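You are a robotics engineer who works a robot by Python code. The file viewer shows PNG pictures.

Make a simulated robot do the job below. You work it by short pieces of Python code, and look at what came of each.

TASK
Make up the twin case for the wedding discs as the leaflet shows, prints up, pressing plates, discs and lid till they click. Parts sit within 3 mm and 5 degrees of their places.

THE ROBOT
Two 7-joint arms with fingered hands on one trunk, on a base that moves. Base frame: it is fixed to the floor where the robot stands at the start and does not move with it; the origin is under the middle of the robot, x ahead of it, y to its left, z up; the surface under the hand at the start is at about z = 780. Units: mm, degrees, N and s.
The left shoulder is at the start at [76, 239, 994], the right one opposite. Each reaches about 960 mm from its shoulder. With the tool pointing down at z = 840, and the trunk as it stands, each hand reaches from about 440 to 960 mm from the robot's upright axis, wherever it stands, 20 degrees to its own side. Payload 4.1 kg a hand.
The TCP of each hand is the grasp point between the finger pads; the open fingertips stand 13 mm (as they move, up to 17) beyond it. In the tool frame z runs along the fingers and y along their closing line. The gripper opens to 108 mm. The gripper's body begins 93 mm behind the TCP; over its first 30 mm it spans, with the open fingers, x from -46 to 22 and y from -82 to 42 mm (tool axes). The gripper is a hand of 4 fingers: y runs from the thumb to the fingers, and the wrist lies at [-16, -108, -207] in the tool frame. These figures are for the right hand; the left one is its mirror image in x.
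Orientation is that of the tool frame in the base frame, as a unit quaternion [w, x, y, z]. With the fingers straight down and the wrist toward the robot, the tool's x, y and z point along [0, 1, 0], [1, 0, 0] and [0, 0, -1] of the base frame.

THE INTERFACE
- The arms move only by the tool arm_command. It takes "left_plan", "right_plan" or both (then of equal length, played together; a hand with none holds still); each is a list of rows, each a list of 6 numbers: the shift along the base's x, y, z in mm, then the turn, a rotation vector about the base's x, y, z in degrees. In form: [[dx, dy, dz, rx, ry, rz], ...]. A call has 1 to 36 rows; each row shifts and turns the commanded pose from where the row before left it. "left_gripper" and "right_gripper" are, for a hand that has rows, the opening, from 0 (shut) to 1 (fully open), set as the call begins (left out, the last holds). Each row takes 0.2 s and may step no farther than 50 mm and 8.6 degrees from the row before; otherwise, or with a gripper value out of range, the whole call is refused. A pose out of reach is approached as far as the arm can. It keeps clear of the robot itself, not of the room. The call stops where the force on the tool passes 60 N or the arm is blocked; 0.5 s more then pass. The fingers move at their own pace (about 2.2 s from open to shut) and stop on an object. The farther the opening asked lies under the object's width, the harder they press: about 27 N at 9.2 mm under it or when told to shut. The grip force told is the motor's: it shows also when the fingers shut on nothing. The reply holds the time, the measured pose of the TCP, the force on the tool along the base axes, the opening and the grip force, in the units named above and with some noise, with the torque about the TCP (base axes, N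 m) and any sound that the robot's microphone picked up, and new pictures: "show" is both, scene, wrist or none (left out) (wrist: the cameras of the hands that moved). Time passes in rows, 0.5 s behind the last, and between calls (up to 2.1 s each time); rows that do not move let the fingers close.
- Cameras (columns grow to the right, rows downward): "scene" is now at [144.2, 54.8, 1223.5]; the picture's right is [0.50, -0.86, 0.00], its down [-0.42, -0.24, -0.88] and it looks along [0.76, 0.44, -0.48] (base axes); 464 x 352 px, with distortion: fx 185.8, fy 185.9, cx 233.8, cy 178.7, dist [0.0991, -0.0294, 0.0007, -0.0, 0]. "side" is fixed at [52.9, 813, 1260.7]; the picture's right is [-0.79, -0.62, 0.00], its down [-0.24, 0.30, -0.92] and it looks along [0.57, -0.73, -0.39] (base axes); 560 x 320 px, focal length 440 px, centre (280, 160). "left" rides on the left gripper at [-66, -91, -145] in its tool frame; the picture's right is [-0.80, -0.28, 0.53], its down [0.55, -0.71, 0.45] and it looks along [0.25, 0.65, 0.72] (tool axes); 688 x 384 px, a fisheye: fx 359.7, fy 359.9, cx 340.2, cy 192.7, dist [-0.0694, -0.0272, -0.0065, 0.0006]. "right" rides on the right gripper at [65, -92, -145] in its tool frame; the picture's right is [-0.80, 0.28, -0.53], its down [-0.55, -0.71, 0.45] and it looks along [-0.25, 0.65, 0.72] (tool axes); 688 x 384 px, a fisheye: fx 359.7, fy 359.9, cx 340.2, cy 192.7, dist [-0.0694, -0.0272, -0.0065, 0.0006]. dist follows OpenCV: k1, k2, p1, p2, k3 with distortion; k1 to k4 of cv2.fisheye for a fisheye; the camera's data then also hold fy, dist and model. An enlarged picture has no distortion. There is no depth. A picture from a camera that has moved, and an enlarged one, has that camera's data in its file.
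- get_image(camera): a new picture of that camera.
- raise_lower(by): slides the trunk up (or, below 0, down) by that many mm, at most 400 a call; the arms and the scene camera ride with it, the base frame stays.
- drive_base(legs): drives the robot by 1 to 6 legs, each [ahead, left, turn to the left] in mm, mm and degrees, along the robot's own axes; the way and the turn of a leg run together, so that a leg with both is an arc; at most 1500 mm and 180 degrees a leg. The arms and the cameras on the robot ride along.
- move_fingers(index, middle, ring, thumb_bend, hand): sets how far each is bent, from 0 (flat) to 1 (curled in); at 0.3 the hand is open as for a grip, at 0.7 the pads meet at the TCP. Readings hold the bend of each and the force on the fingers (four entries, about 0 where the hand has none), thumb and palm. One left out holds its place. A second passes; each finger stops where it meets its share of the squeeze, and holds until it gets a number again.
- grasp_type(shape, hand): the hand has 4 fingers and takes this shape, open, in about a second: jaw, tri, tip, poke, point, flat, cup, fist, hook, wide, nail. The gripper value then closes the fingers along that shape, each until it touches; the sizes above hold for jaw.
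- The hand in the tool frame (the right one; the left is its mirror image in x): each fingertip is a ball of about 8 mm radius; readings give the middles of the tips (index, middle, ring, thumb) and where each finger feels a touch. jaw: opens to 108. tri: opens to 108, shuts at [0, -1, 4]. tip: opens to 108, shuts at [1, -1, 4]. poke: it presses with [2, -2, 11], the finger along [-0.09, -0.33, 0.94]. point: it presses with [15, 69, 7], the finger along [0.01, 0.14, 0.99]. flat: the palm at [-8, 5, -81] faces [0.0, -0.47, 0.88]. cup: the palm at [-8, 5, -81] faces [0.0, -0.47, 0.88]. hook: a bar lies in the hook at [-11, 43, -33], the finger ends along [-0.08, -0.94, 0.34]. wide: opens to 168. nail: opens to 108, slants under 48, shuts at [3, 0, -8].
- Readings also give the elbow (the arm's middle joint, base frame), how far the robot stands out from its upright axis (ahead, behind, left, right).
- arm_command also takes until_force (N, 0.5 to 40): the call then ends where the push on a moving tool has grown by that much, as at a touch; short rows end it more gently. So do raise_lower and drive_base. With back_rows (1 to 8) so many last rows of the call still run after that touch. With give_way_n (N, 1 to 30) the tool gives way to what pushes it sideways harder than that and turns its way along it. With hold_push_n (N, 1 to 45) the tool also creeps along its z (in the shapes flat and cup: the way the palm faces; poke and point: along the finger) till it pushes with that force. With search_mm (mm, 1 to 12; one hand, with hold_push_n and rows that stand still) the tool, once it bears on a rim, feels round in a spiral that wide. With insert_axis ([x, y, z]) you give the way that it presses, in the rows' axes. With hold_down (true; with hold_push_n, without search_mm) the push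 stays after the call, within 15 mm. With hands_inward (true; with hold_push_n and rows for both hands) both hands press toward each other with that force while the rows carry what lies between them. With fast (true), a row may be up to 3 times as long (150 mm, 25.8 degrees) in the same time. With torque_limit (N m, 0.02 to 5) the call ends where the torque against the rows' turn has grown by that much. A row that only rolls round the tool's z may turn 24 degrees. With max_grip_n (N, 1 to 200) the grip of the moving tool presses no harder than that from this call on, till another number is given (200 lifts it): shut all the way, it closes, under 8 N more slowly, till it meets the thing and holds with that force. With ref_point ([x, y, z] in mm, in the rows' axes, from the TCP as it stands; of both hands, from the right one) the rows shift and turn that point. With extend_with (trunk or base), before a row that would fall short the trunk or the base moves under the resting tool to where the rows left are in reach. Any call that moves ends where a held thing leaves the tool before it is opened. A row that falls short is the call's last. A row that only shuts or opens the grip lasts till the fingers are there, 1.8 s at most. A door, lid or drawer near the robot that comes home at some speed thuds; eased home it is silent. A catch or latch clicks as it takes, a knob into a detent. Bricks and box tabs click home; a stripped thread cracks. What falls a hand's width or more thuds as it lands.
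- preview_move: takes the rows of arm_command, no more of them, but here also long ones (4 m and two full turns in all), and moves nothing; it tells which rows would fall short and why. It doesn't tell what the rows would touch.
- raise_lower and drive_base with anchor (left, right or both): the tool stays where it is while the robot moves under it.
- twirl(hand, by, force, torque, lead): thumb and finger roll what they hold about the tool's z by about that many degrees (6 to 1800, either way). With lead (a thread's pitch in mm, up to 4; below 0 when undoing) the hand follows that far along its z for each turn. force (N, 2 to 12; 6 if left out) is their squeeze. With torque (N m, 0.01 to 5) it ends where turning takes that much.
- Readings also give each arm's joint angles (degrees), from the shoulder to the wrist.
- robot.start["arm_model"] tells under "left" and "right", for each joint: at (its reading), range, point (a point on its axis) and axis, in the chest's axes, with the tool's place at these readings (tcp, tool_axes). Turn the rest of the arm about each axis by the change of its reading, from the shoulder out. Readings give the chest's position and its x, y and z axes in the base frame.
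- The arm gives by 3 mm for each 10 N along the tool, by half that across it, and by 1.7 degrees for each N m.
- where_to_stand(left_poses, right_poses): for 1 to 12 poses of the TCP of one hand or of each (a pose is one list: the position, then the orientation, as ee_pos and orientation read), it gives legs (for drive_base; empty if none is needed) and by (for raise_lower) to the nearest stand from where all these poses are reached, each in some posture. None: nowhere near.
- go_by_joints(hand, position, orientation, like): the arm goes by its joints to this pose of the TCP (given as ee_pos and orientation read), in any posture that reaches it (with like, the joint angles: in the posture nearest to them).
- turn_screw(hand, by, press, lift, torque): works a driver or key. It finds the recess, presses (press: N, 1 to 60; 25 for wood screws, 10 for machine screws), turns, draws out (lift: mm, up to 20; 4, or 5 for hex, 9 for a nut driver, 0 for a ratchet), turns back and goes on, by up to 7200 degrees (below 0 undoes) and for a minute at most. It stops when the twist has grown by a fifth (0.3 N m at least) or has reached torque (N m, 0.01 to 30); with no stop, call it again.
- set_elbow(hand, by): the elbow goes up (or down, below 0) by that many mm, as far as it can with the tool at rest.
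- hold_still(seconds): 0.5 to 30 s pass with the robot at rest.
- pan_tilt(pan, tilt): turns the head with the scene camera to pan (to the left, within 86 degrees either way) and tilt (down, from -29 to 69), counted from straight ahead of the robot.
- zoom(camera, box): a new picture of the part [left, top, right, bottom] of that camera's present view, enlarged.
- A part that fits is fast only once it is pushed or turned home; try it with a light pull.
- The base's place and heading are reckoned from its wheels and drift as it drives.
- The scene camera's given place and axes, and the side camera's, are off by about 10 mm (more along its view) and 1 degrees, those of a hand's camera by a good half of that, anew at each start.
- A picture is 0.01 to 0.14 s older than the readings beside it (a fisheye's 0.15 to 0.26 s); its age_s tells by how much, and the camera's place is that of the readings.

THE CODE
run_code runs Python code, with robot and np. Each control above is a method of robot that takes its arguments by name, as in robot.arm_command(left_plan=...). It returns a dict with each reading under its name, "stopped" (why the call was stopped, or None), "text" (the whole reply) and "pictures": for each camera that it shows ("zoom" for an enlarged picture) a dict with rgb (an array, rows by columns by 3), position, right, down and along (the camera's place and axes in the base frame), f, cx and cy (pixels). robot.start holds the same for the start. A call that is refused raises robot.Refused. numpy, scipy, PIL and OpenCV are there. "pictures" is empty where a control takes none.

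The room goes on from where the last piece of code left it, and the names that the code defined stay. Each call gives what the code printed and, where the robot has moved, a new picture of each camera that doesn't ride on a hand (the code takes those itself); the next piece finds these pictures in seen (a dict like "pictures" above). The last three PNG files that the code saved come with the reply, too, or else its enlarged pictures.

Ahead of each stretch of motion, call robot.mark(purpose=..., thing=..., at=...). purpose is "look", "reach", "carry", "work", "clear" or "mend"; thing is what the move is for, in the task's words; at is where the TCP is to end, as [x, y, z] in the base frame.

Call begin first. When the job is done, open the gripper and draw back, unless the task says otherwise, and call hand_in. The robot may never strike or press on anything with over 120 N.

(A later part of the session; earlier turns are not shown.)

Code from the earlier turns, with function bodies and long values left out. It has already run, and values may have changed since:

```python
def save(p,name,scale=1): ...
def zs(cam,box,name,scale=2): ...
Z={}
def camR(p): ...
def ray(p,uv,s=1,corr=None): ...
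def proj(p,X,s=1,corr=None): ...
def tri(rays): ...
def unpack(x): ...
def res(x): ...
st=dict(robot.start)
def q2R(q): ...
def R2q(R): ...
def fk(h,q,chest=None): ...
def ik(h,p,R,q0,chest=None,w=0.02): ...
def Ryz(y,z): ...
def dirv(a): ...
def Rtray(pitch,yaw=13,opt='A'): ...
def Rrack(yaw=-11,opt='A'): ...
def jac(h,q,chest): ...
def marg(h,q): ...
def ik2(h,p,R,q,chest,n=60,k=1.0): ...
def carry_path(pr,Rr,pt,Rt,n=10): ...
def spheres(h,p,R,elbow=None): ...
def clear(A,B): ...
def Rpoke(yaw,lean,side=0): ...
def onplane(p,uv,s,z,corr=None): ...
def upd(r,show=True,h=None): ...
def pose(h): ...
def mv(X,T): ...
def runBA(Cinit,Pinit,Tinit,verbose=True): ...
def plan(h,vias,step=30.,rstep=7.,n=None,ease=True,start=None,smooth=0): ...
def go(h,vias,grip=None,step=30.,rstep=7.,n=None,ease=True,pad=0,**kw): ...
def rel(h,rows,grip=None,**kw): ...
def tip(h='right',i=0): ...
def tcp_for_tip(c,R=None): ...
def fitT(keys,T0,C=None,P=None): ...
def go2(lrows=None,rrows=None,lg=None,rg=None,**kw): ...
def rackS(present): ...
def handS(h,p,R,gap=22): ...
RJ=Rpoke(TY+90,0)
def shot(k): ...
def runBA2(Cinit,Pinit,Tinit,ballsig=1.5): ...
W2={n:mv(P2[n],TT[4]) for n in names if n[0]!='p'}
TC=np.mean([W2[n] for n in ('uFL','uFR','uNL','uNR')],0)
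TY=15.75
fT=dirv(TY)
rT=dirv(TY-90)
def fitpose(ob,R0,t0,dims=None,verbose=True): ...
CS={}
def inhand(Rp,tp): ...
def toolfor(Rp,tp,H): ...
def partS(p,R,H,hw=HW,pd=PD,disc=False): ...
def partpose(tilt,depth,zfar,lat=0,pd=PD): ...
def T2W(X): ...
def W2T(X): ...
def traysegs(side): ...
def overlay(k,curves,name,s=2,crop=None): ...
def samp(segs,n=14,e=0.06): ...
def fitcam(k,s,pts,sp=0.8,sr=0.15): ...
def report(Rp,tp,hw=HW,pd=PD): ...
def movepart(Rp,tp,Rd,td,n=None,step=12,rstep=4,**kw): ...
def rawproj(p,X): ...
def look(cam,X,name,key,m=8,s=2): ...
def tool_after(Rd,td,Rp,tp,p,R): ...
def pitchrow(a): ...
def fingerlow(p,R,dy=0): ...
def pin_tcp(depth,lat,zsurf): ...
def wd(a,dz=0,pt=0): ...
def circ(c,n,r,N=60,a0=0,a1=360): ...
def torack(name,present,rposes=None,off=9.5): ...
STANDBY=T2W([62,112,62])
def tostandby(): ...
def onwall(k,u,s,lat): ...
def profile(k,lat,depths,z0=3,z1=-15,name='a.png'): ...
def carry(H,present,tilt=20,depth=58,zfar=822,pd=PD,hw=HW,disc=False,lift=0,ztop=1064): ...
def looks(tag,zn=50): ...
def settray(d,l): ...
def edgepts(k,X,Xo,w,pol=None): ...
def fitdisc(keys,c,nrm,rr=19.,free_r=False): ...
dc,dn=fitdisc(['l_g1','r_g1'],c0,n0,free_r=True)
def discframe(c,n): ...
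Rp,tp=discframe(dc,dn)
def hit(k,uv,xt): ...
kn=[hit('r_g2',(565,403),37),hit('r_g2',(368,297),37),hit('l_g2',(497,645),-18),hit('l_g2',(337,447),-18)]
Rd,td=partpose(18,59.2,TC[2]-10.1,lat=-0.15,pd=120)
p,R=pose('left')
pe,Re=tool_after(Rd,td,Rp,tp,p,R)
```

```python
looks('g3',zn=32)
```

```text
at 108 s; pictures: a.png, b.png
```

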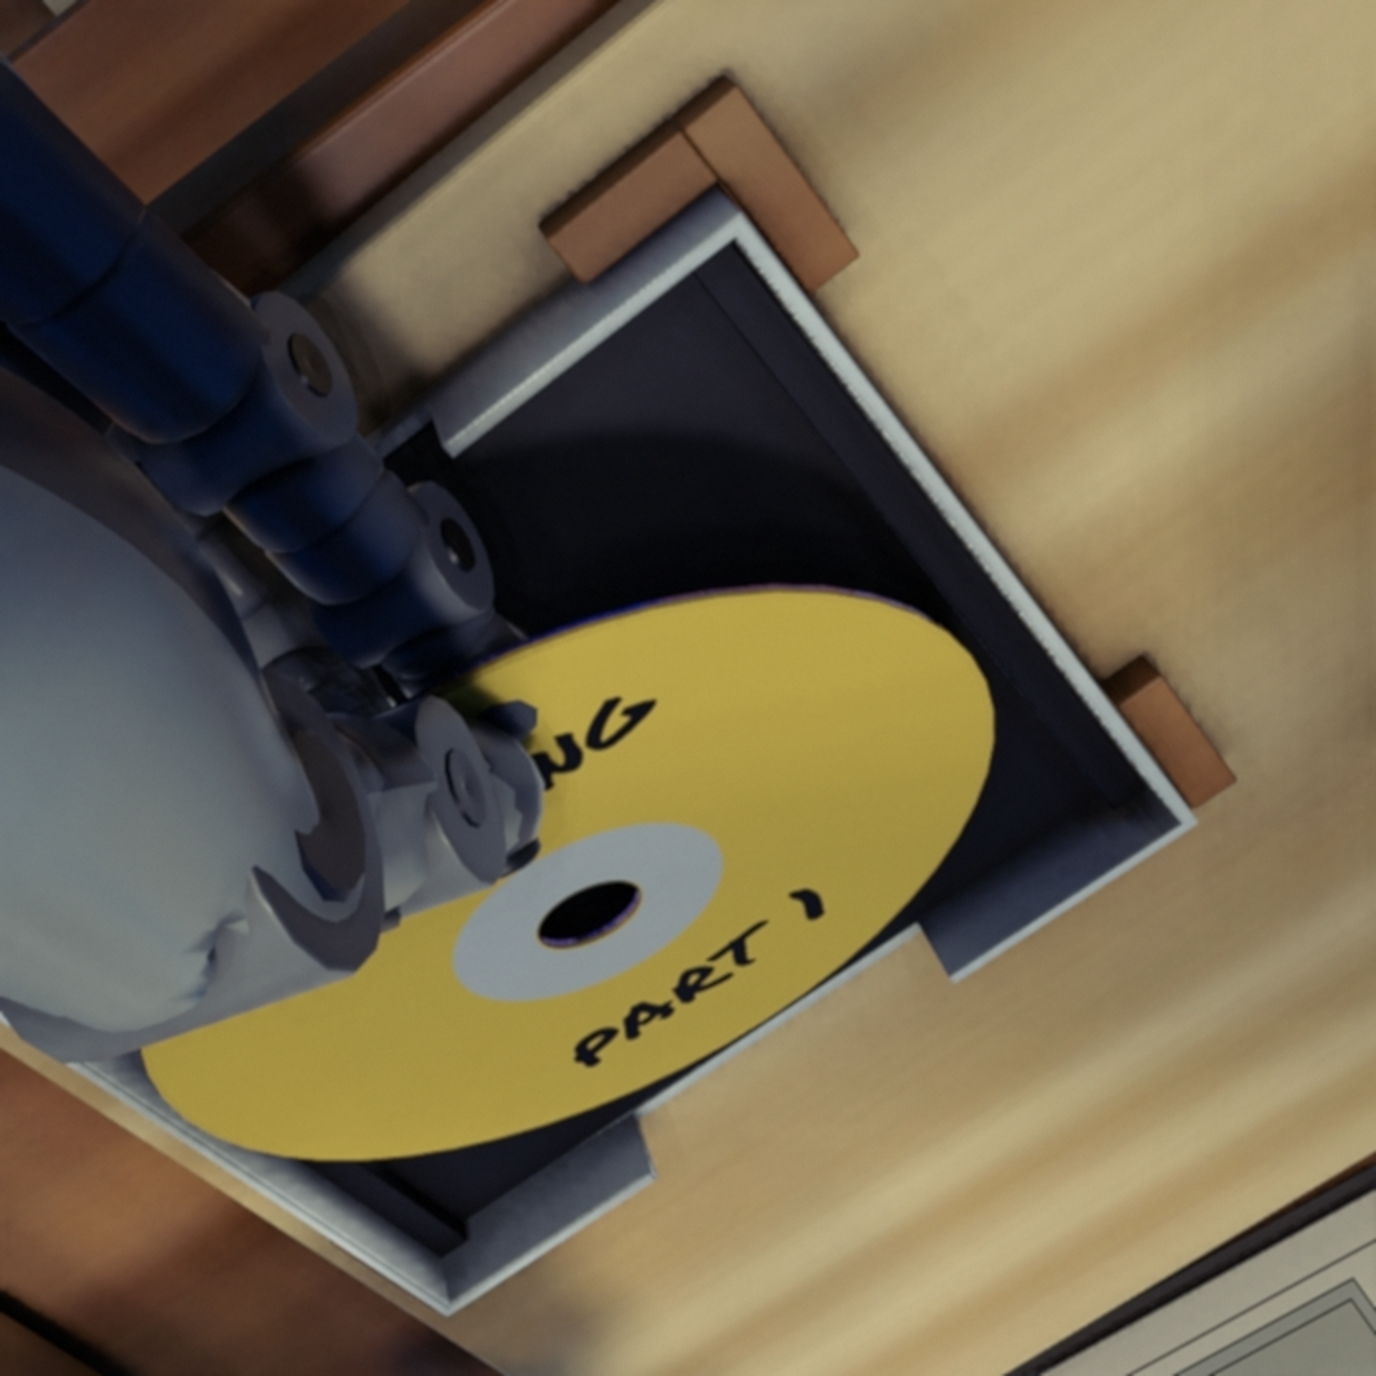

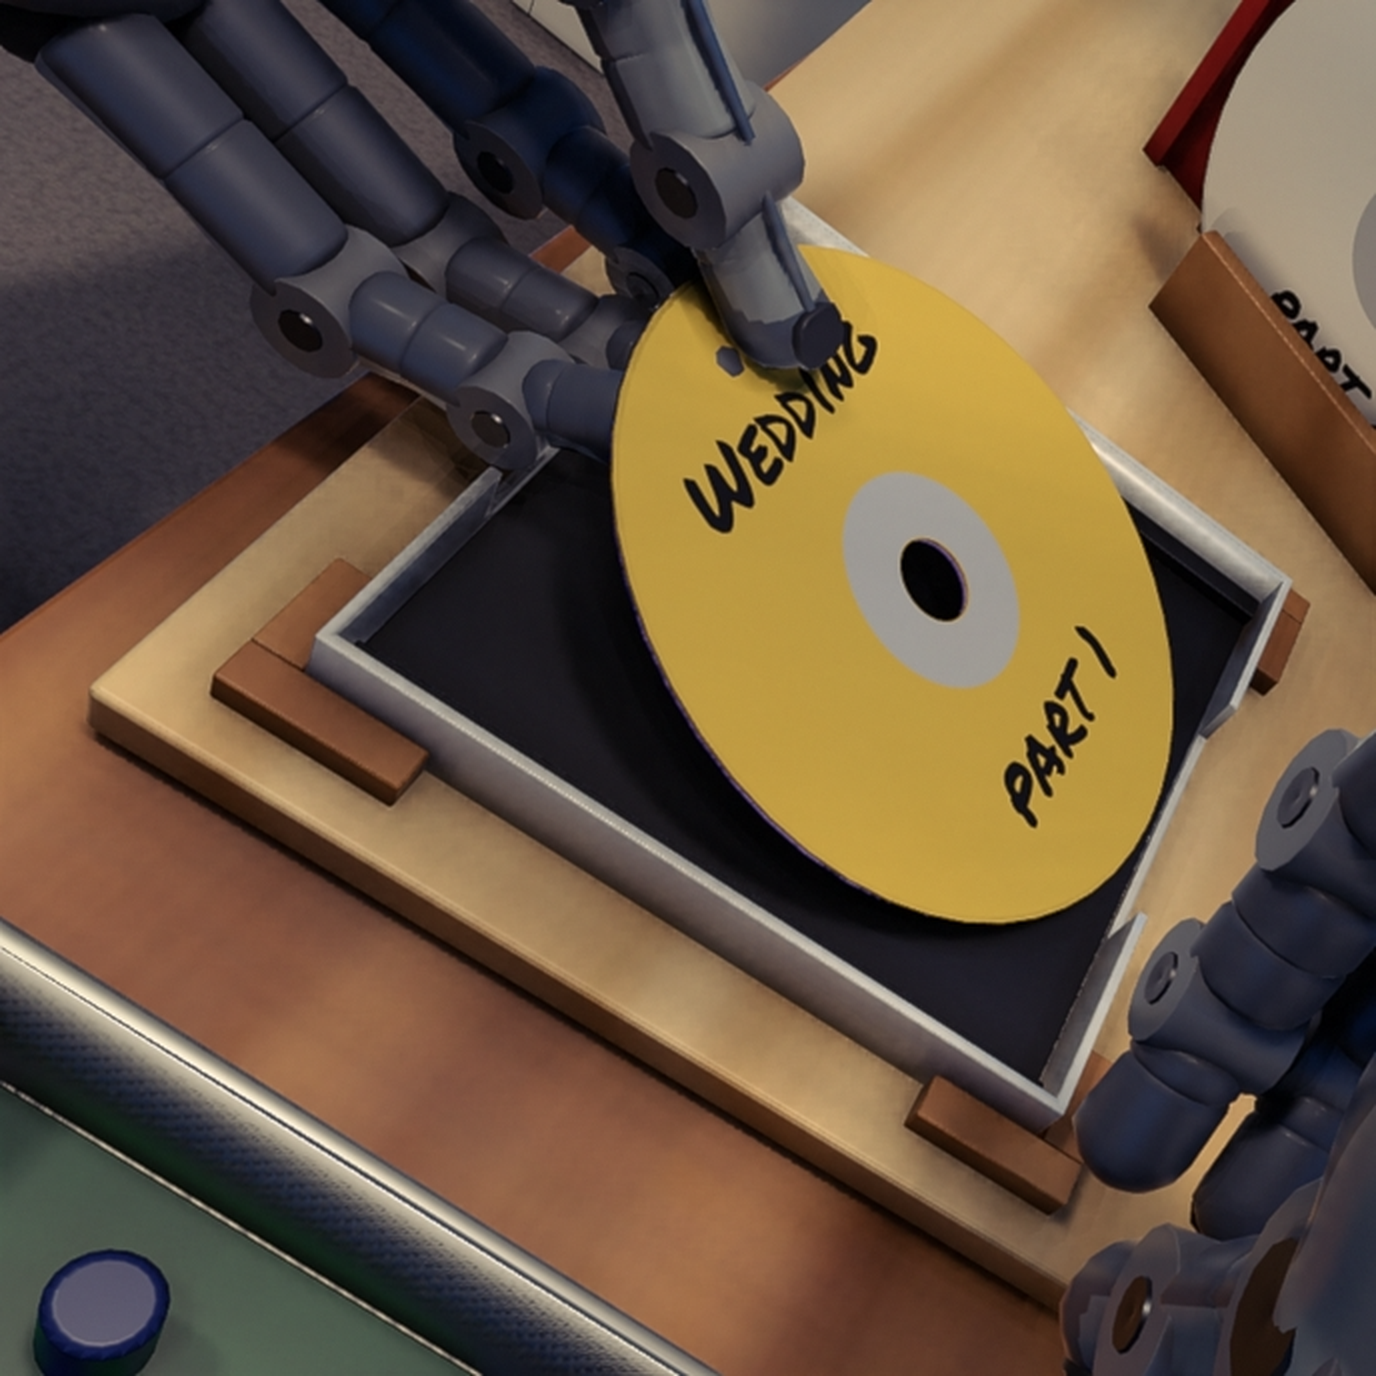

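```python
fitcam('l_g3',2,{'uNL':(738,208),'uFL':(1198,822),'uFR':(447,1317)})
fitcam('r_g3',2,{'uNR':(315,637),'uFR':(1062,1111),'uFL':(1292,581)})
c0=td+Rd@[0,0,60]; n0=-Rd[:,1]
dc,dn=fitdisc(['l_g3','r_g3'],c0,n0,rr=19.35)
Rp,tp=discframe(dc,dn); print('far rim',W2T(tp+Rp@[0,0,120]).round(2))
overlay('l_g3',[(circ(dc,dn,60,120),'red'),(circ(dc,dn,7.5,20),'red'),(circ(dc,dn,19.35,30),'red'),(np.array([W2[n] for n in('uNL','uFL','uFR')]),'lime')],'a.png')
overlay('r_g3',[(circ(dc,dn,60,120),'red'),(circ(dc,dn,7.5,20),'red'),(circ(dc,dn,19.35,30),'red'),(np.array([W2[n] for n in('uNR','uFL','uFR')]),'lime')],'b.png')
```

```text
l_g3 cam [1.16, -0.6, 0.53, 0.17, -0.03, 0.01] res [[1, 0], [-1, -1], [0, 0]]
r_g3 cam [-0.16, 0.11, -0.62, 0.0, -0.08, 0.05] res [[0, -1], [0, 3], [0, -1]]
centre [1.56, -0.33, 8.37] tilt 17.6 roll 0.8 ring 19.35 med 0.26
far rim [58.8 -0.6 -9.8]
at 108 s; pictures: a.png, b.png
```

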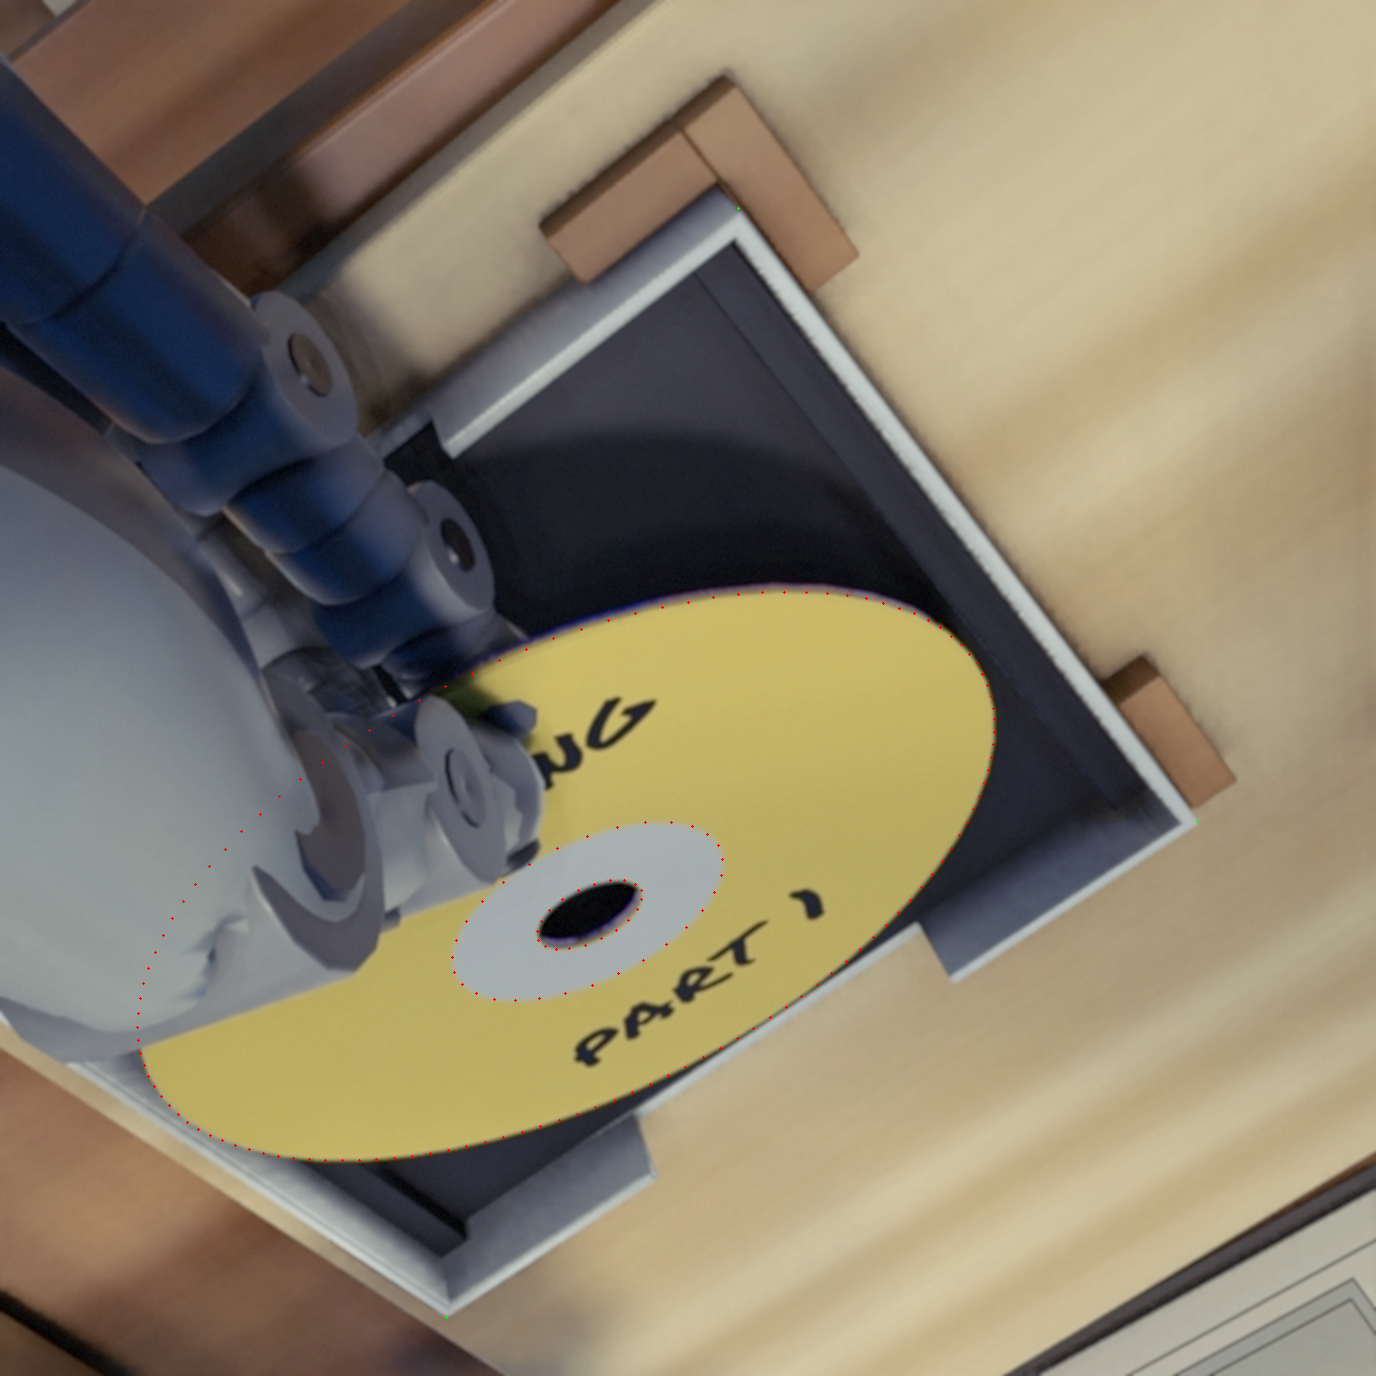

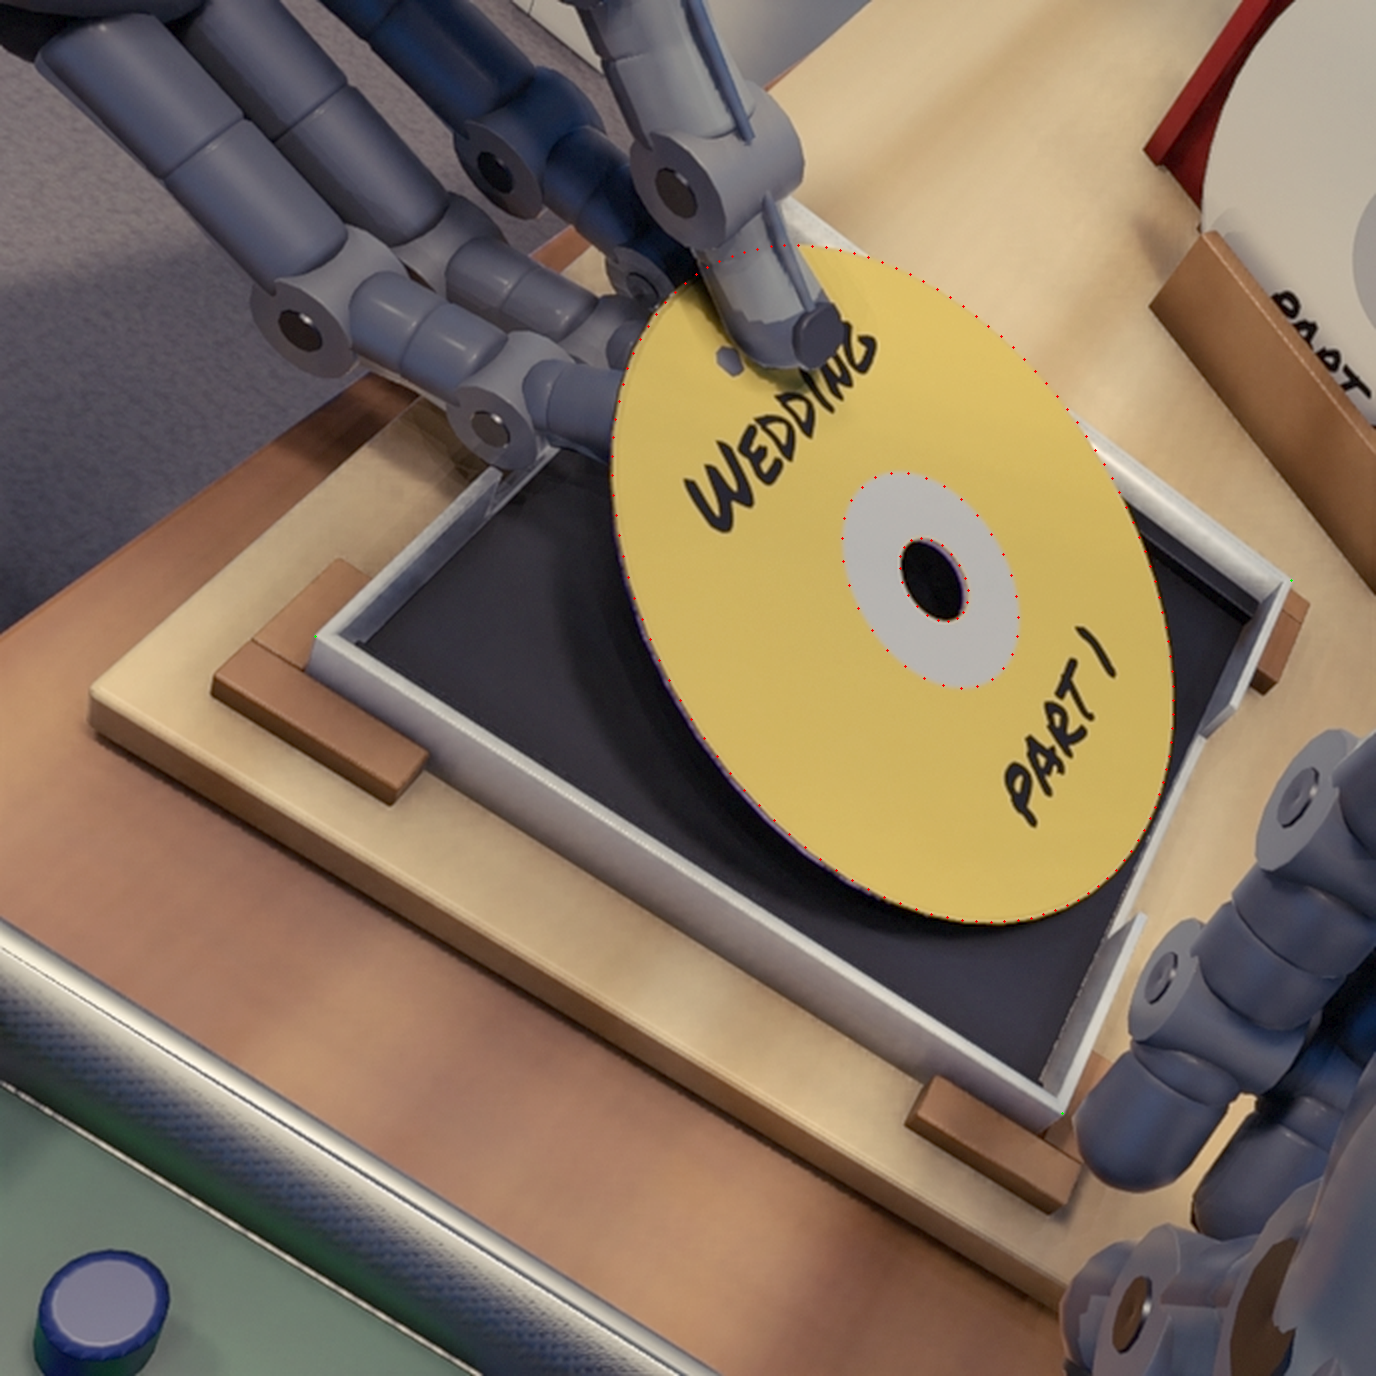

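```python
print(RJ, st['right_fingertips'])
zs_=W2T(dc)[2]-(40-W2T(dc)[0])*np.tan(np.radians(17.6))
pp=pin_tcp(40,-1,zs_); print(zs_,pp,W2T(pp))
for t in st['right_fingertips']:
    c=pp+RJ@np.array(t); print(W2T(c).round(1),'height over disc',round((c-dc)@dn-8,1))
```

```text
[[-1.  -0.3  0. ]
 [-0.3  1.   0. ]
 [ 0.   0.  -1. ]] [[8.1, 10.2, 3.3], [-9.0, 9.6, 4.2], [-26.6, 11.9, 0.3], [0.5, -11.7, 2.9]]
-3.829041028289378 [599.3 112.5 813.1] [50.1  9.2  7.5]
[42.  -1.   4.2] height over disc 0.2
[59.1 -0.4  3.3] height over disc 4.5
[76.7 -2.8  7.2] height over disc 13.5
[49.6 20.9  4.6] height over disc 3.2
at 108 s; pictures: none, as the robot has not moved
```

```python
zs_=W2T(dc)[2]-(37-W2T(dc)[0])*np.tan(np.radians(17.6))
pp=pin_tcp(37,-1,zs_)+[0,0,3.0]
robot.mark(purpose='reach',thing='gold disc',at=pp.tolist())
rr_,_=plan('right',[(pp+0.3*(STANDBY-pp)+[0,0,14],RJ),(pp,RJ)],step=22)
go2([list(0.3*fT+0.08*rT)]*2,rr_+[[0]*6],rg=0.05)
print(W2T(tip()),(tip()-dc)@dn-8)
robot.mark(purpose='work',thing='gold disc',at=(pp-[0,0,3]).tolist())
r=rel('right',[[0,0,-1.2]]*2+[[0,0,0]]*5,hold_push_n=3,hold_down=True); print(W2T(tip()),(tip()-dc)@dn-8)
```

```text
t 110.0 stopped: None
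  left [501.8, 101.8, 828.3] F [-1.1, -0.8, -1.1] gap 0.0 grip 18.2 ff [10.6, 3.8, 1.1, 0.0, 14.6, 0.0] q [128, 33, -116, 124, -99, 63, 127]
  right [597.3, 113.7, 818.4] F [1.3, 0.1, 2.6] gap 6.0 grip 0.2 ff [2.6, 0.1, 0.1, 0.0, 0.1, 0.0] q [98, 30, -97, 71, -36, 53, 113]
  > left joints allow a turn about the tool's z of: [70.0, -60.0]
  > right joints allow a turn about the tool's z of: [70.0, -70.0]
[39.1 -1.7  9.2] 4.12394237014694
t 111.9 stopped: None
  right [597.2, 113.0, 816.8] F [1.7, -0.3, 3.3] gap 6.1 grip 0.0 ff [3.3, 0.0, 0.0, 0.0, 0.1, 0.0] q [98, 30, -97, 71, -36, 53, 112]
  > right joints allow a turn about the tool's z of: [70.0, -70.0]
[39.  -2.8  7.7] 2.5972120847379685
at 112 s; pictures: scene, side
```

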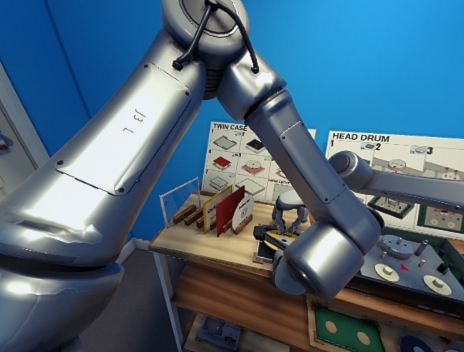

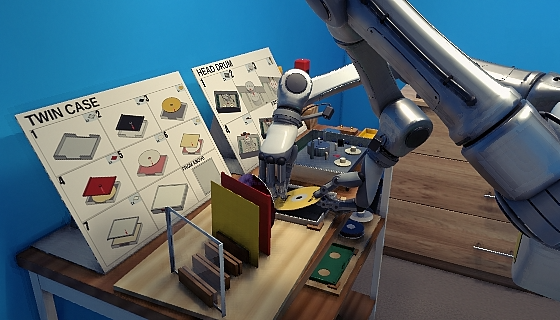

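```python
looks('g4',zn=32)
```

```text
at 112 s; pictures: a.png, b.png
```

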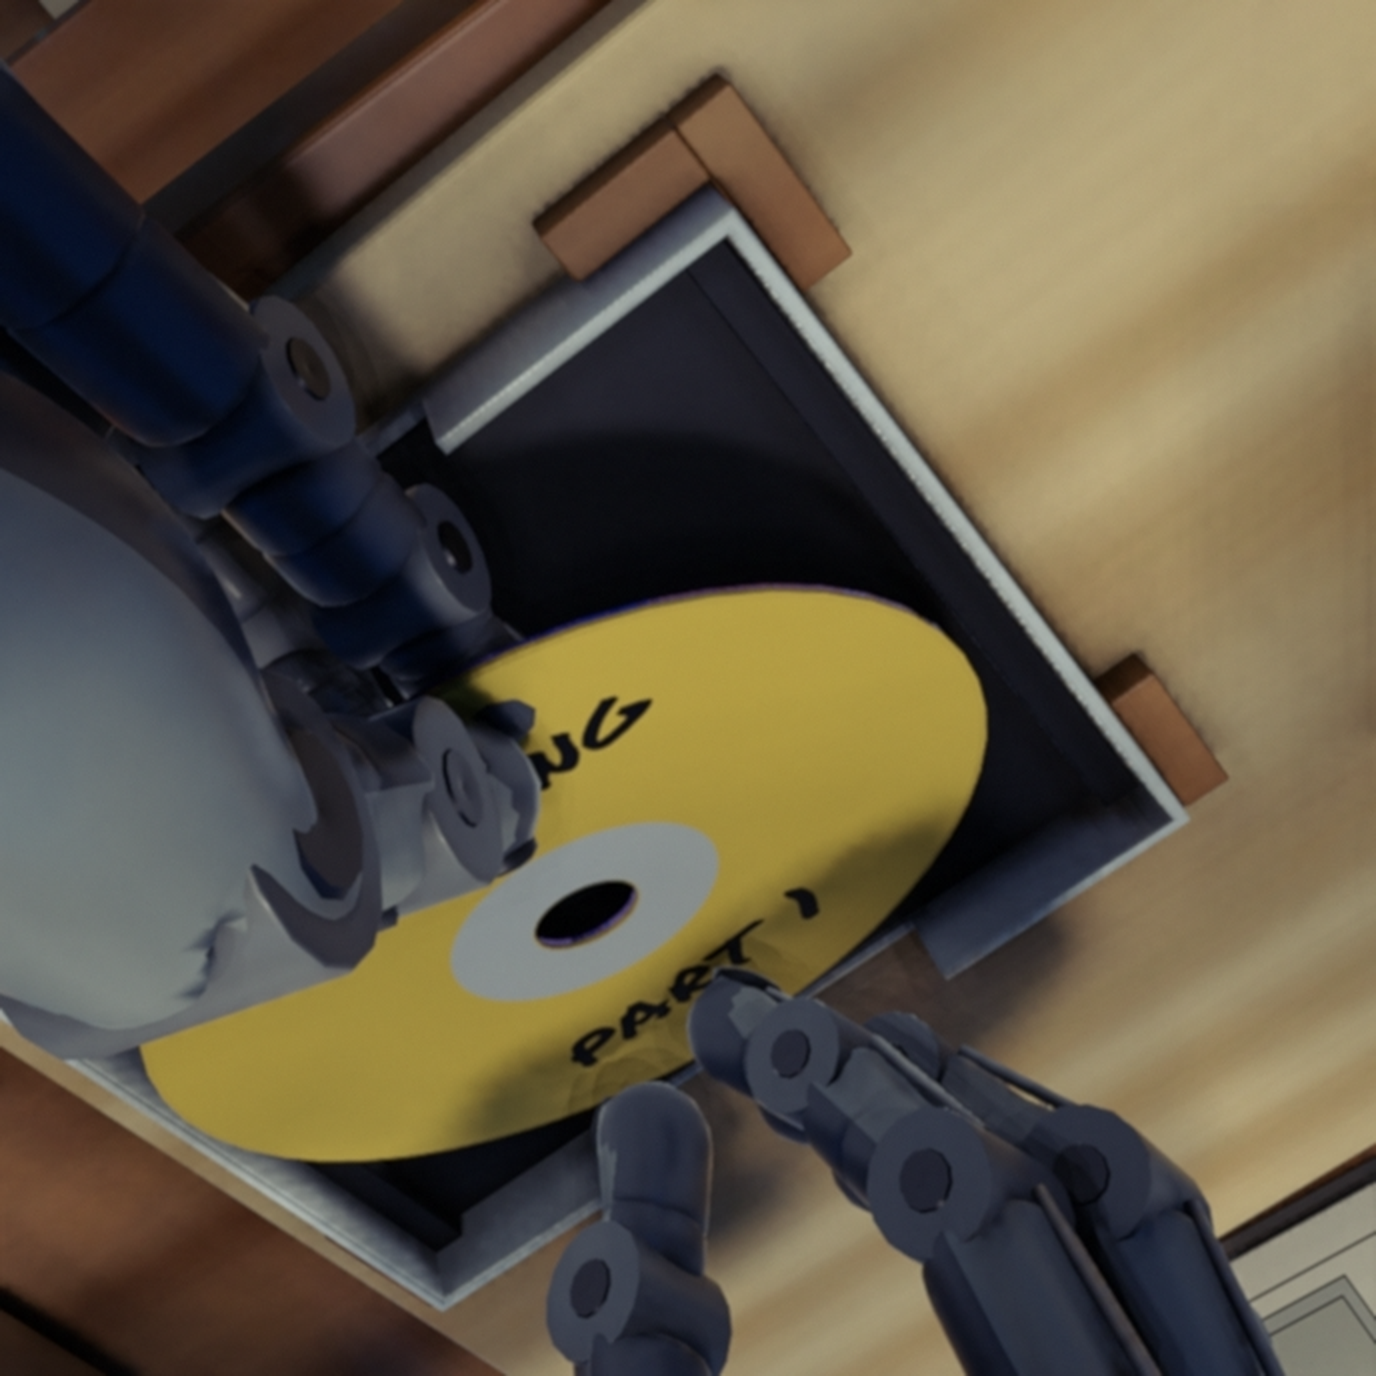

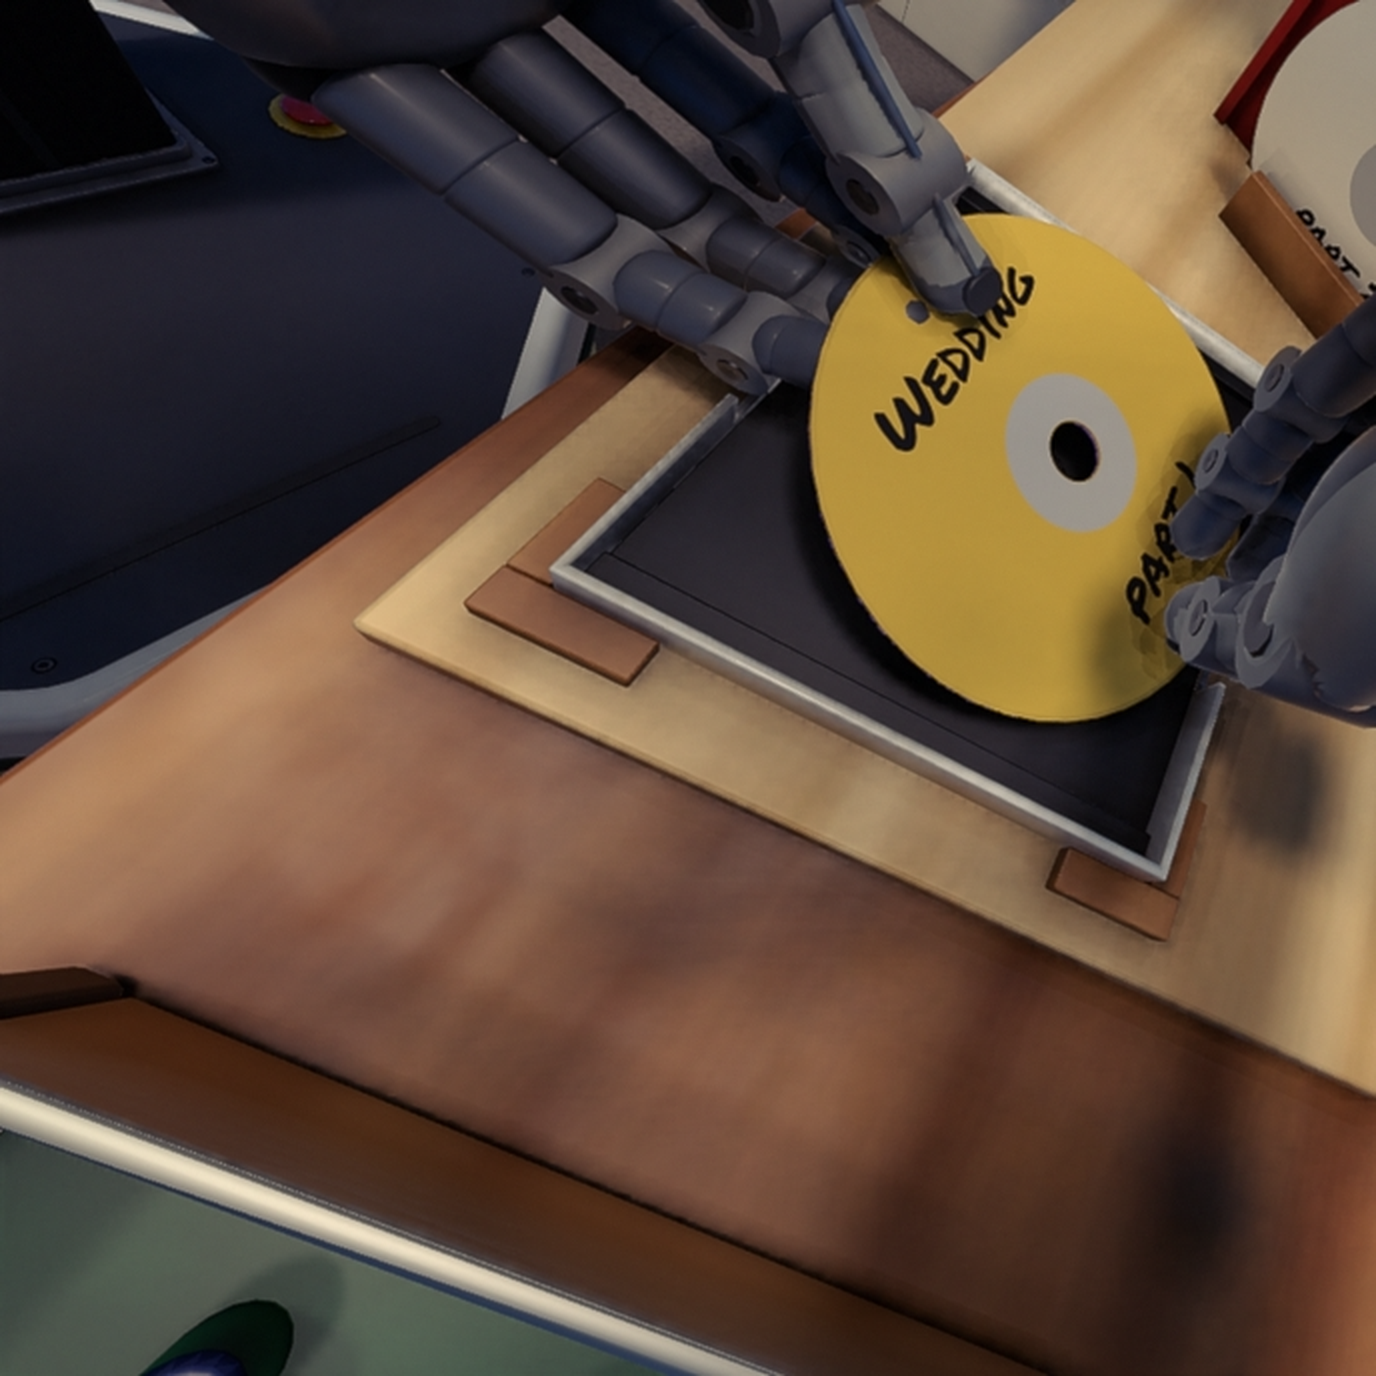

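```python
fitcam('l_g4',2,{'uNL':(730,205),'uFL':(1190,819),'uFR':(443,1312)})
fitcam('r_g4',2,{'uNR':(551,571),'uFR':(1167,881),'uNL':(971,158)})
dc,dn=fitdisc(['l_g4','r_g4'],dc,dn,rr=19.35)
Rp,tp=discframe(dc,dn); print('far rim',W2T(tp+Rp@[0,0,120]).round(2))
```

```text
l_g4 cam [1.73, -0.53, 0.17, 0.14, -0.03, 0.04] res [[1, 0], [0, -1], [-1, 0]]
r_g4 cam [-1.36, 0.76, -0.76, -0.17, -0.07, 0.05] res [[-1, 0], [0, 0], [2, 1]]
centre [2.3, -0.18, 8.33] tilt 17.7 roll 0.3 ring 19.35 med 0.29
far rim [59.5 -0.3 -9.9]
at 112 s; pictures: none, as the robot has not moved
```

```python
p,R=pose('left')
rows=[wd(0)]*2+[wd(2,0,1),wd(3,-1,1.5),wd(3,-1.5,1.5),wd(3,-1.5,1),wd(3,-1),wd(4),wd(8),wd(12,3)]
robot.mark(purpose='clear',thing='gold disc',at=(p+np.sum(rows,0)[:3]).tolist())
r=rel('left',rows,grip=0.07); print(st['right_ee_pos'],st['right_ft_force'],st['right_finger forces'])
```

```text
t 115.2 stopped: None
  left [463.9, 92.0, 827.3] F [-0.7, 0.1, -0.1] gap 8.2 grip 0.1 ff [0.0, 0.0, 0.0, 0.0, 0.0, 0.0] q [128, 33, -113, 127, -94, 63, 128]
  > left joints allow a turn about the tool's z of: [70.0, -50.0]
[595.9, 111.7, 811.1] [0.1, 0.6, 0.9] [0.0, 0.0, 0.0, 0.0, 0.0, 0.0]
at 115 s; pictures: scene, side
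```

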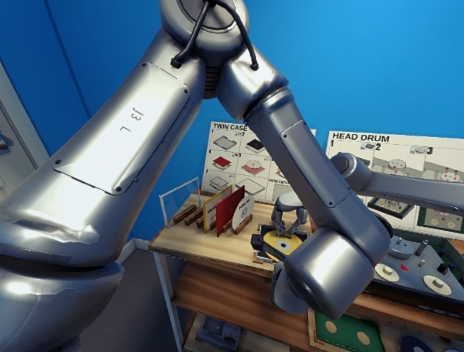

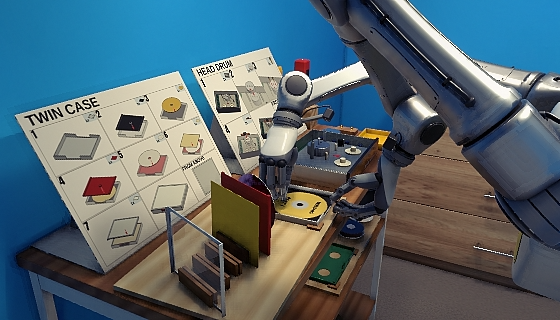

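```python
look('left',T2W([[-72,-80,-9],[72,-80,-9],[-72,80,0],[72,80,0]]),'a.png','l_g5')
look('right',T2W([[-72,80,-9],[72,80,-9],[-72,-80,0],[72,-80,0]]),'b.png','r_g5')
look('right',T2W([[-14,14,-9],[14,14,-9],[-14,-14,-9],[14,-14,-9]]),'c.png','r_g5h',s=1)
```

```text
at 115 s; pictures: a.png, b.png, c.png
```

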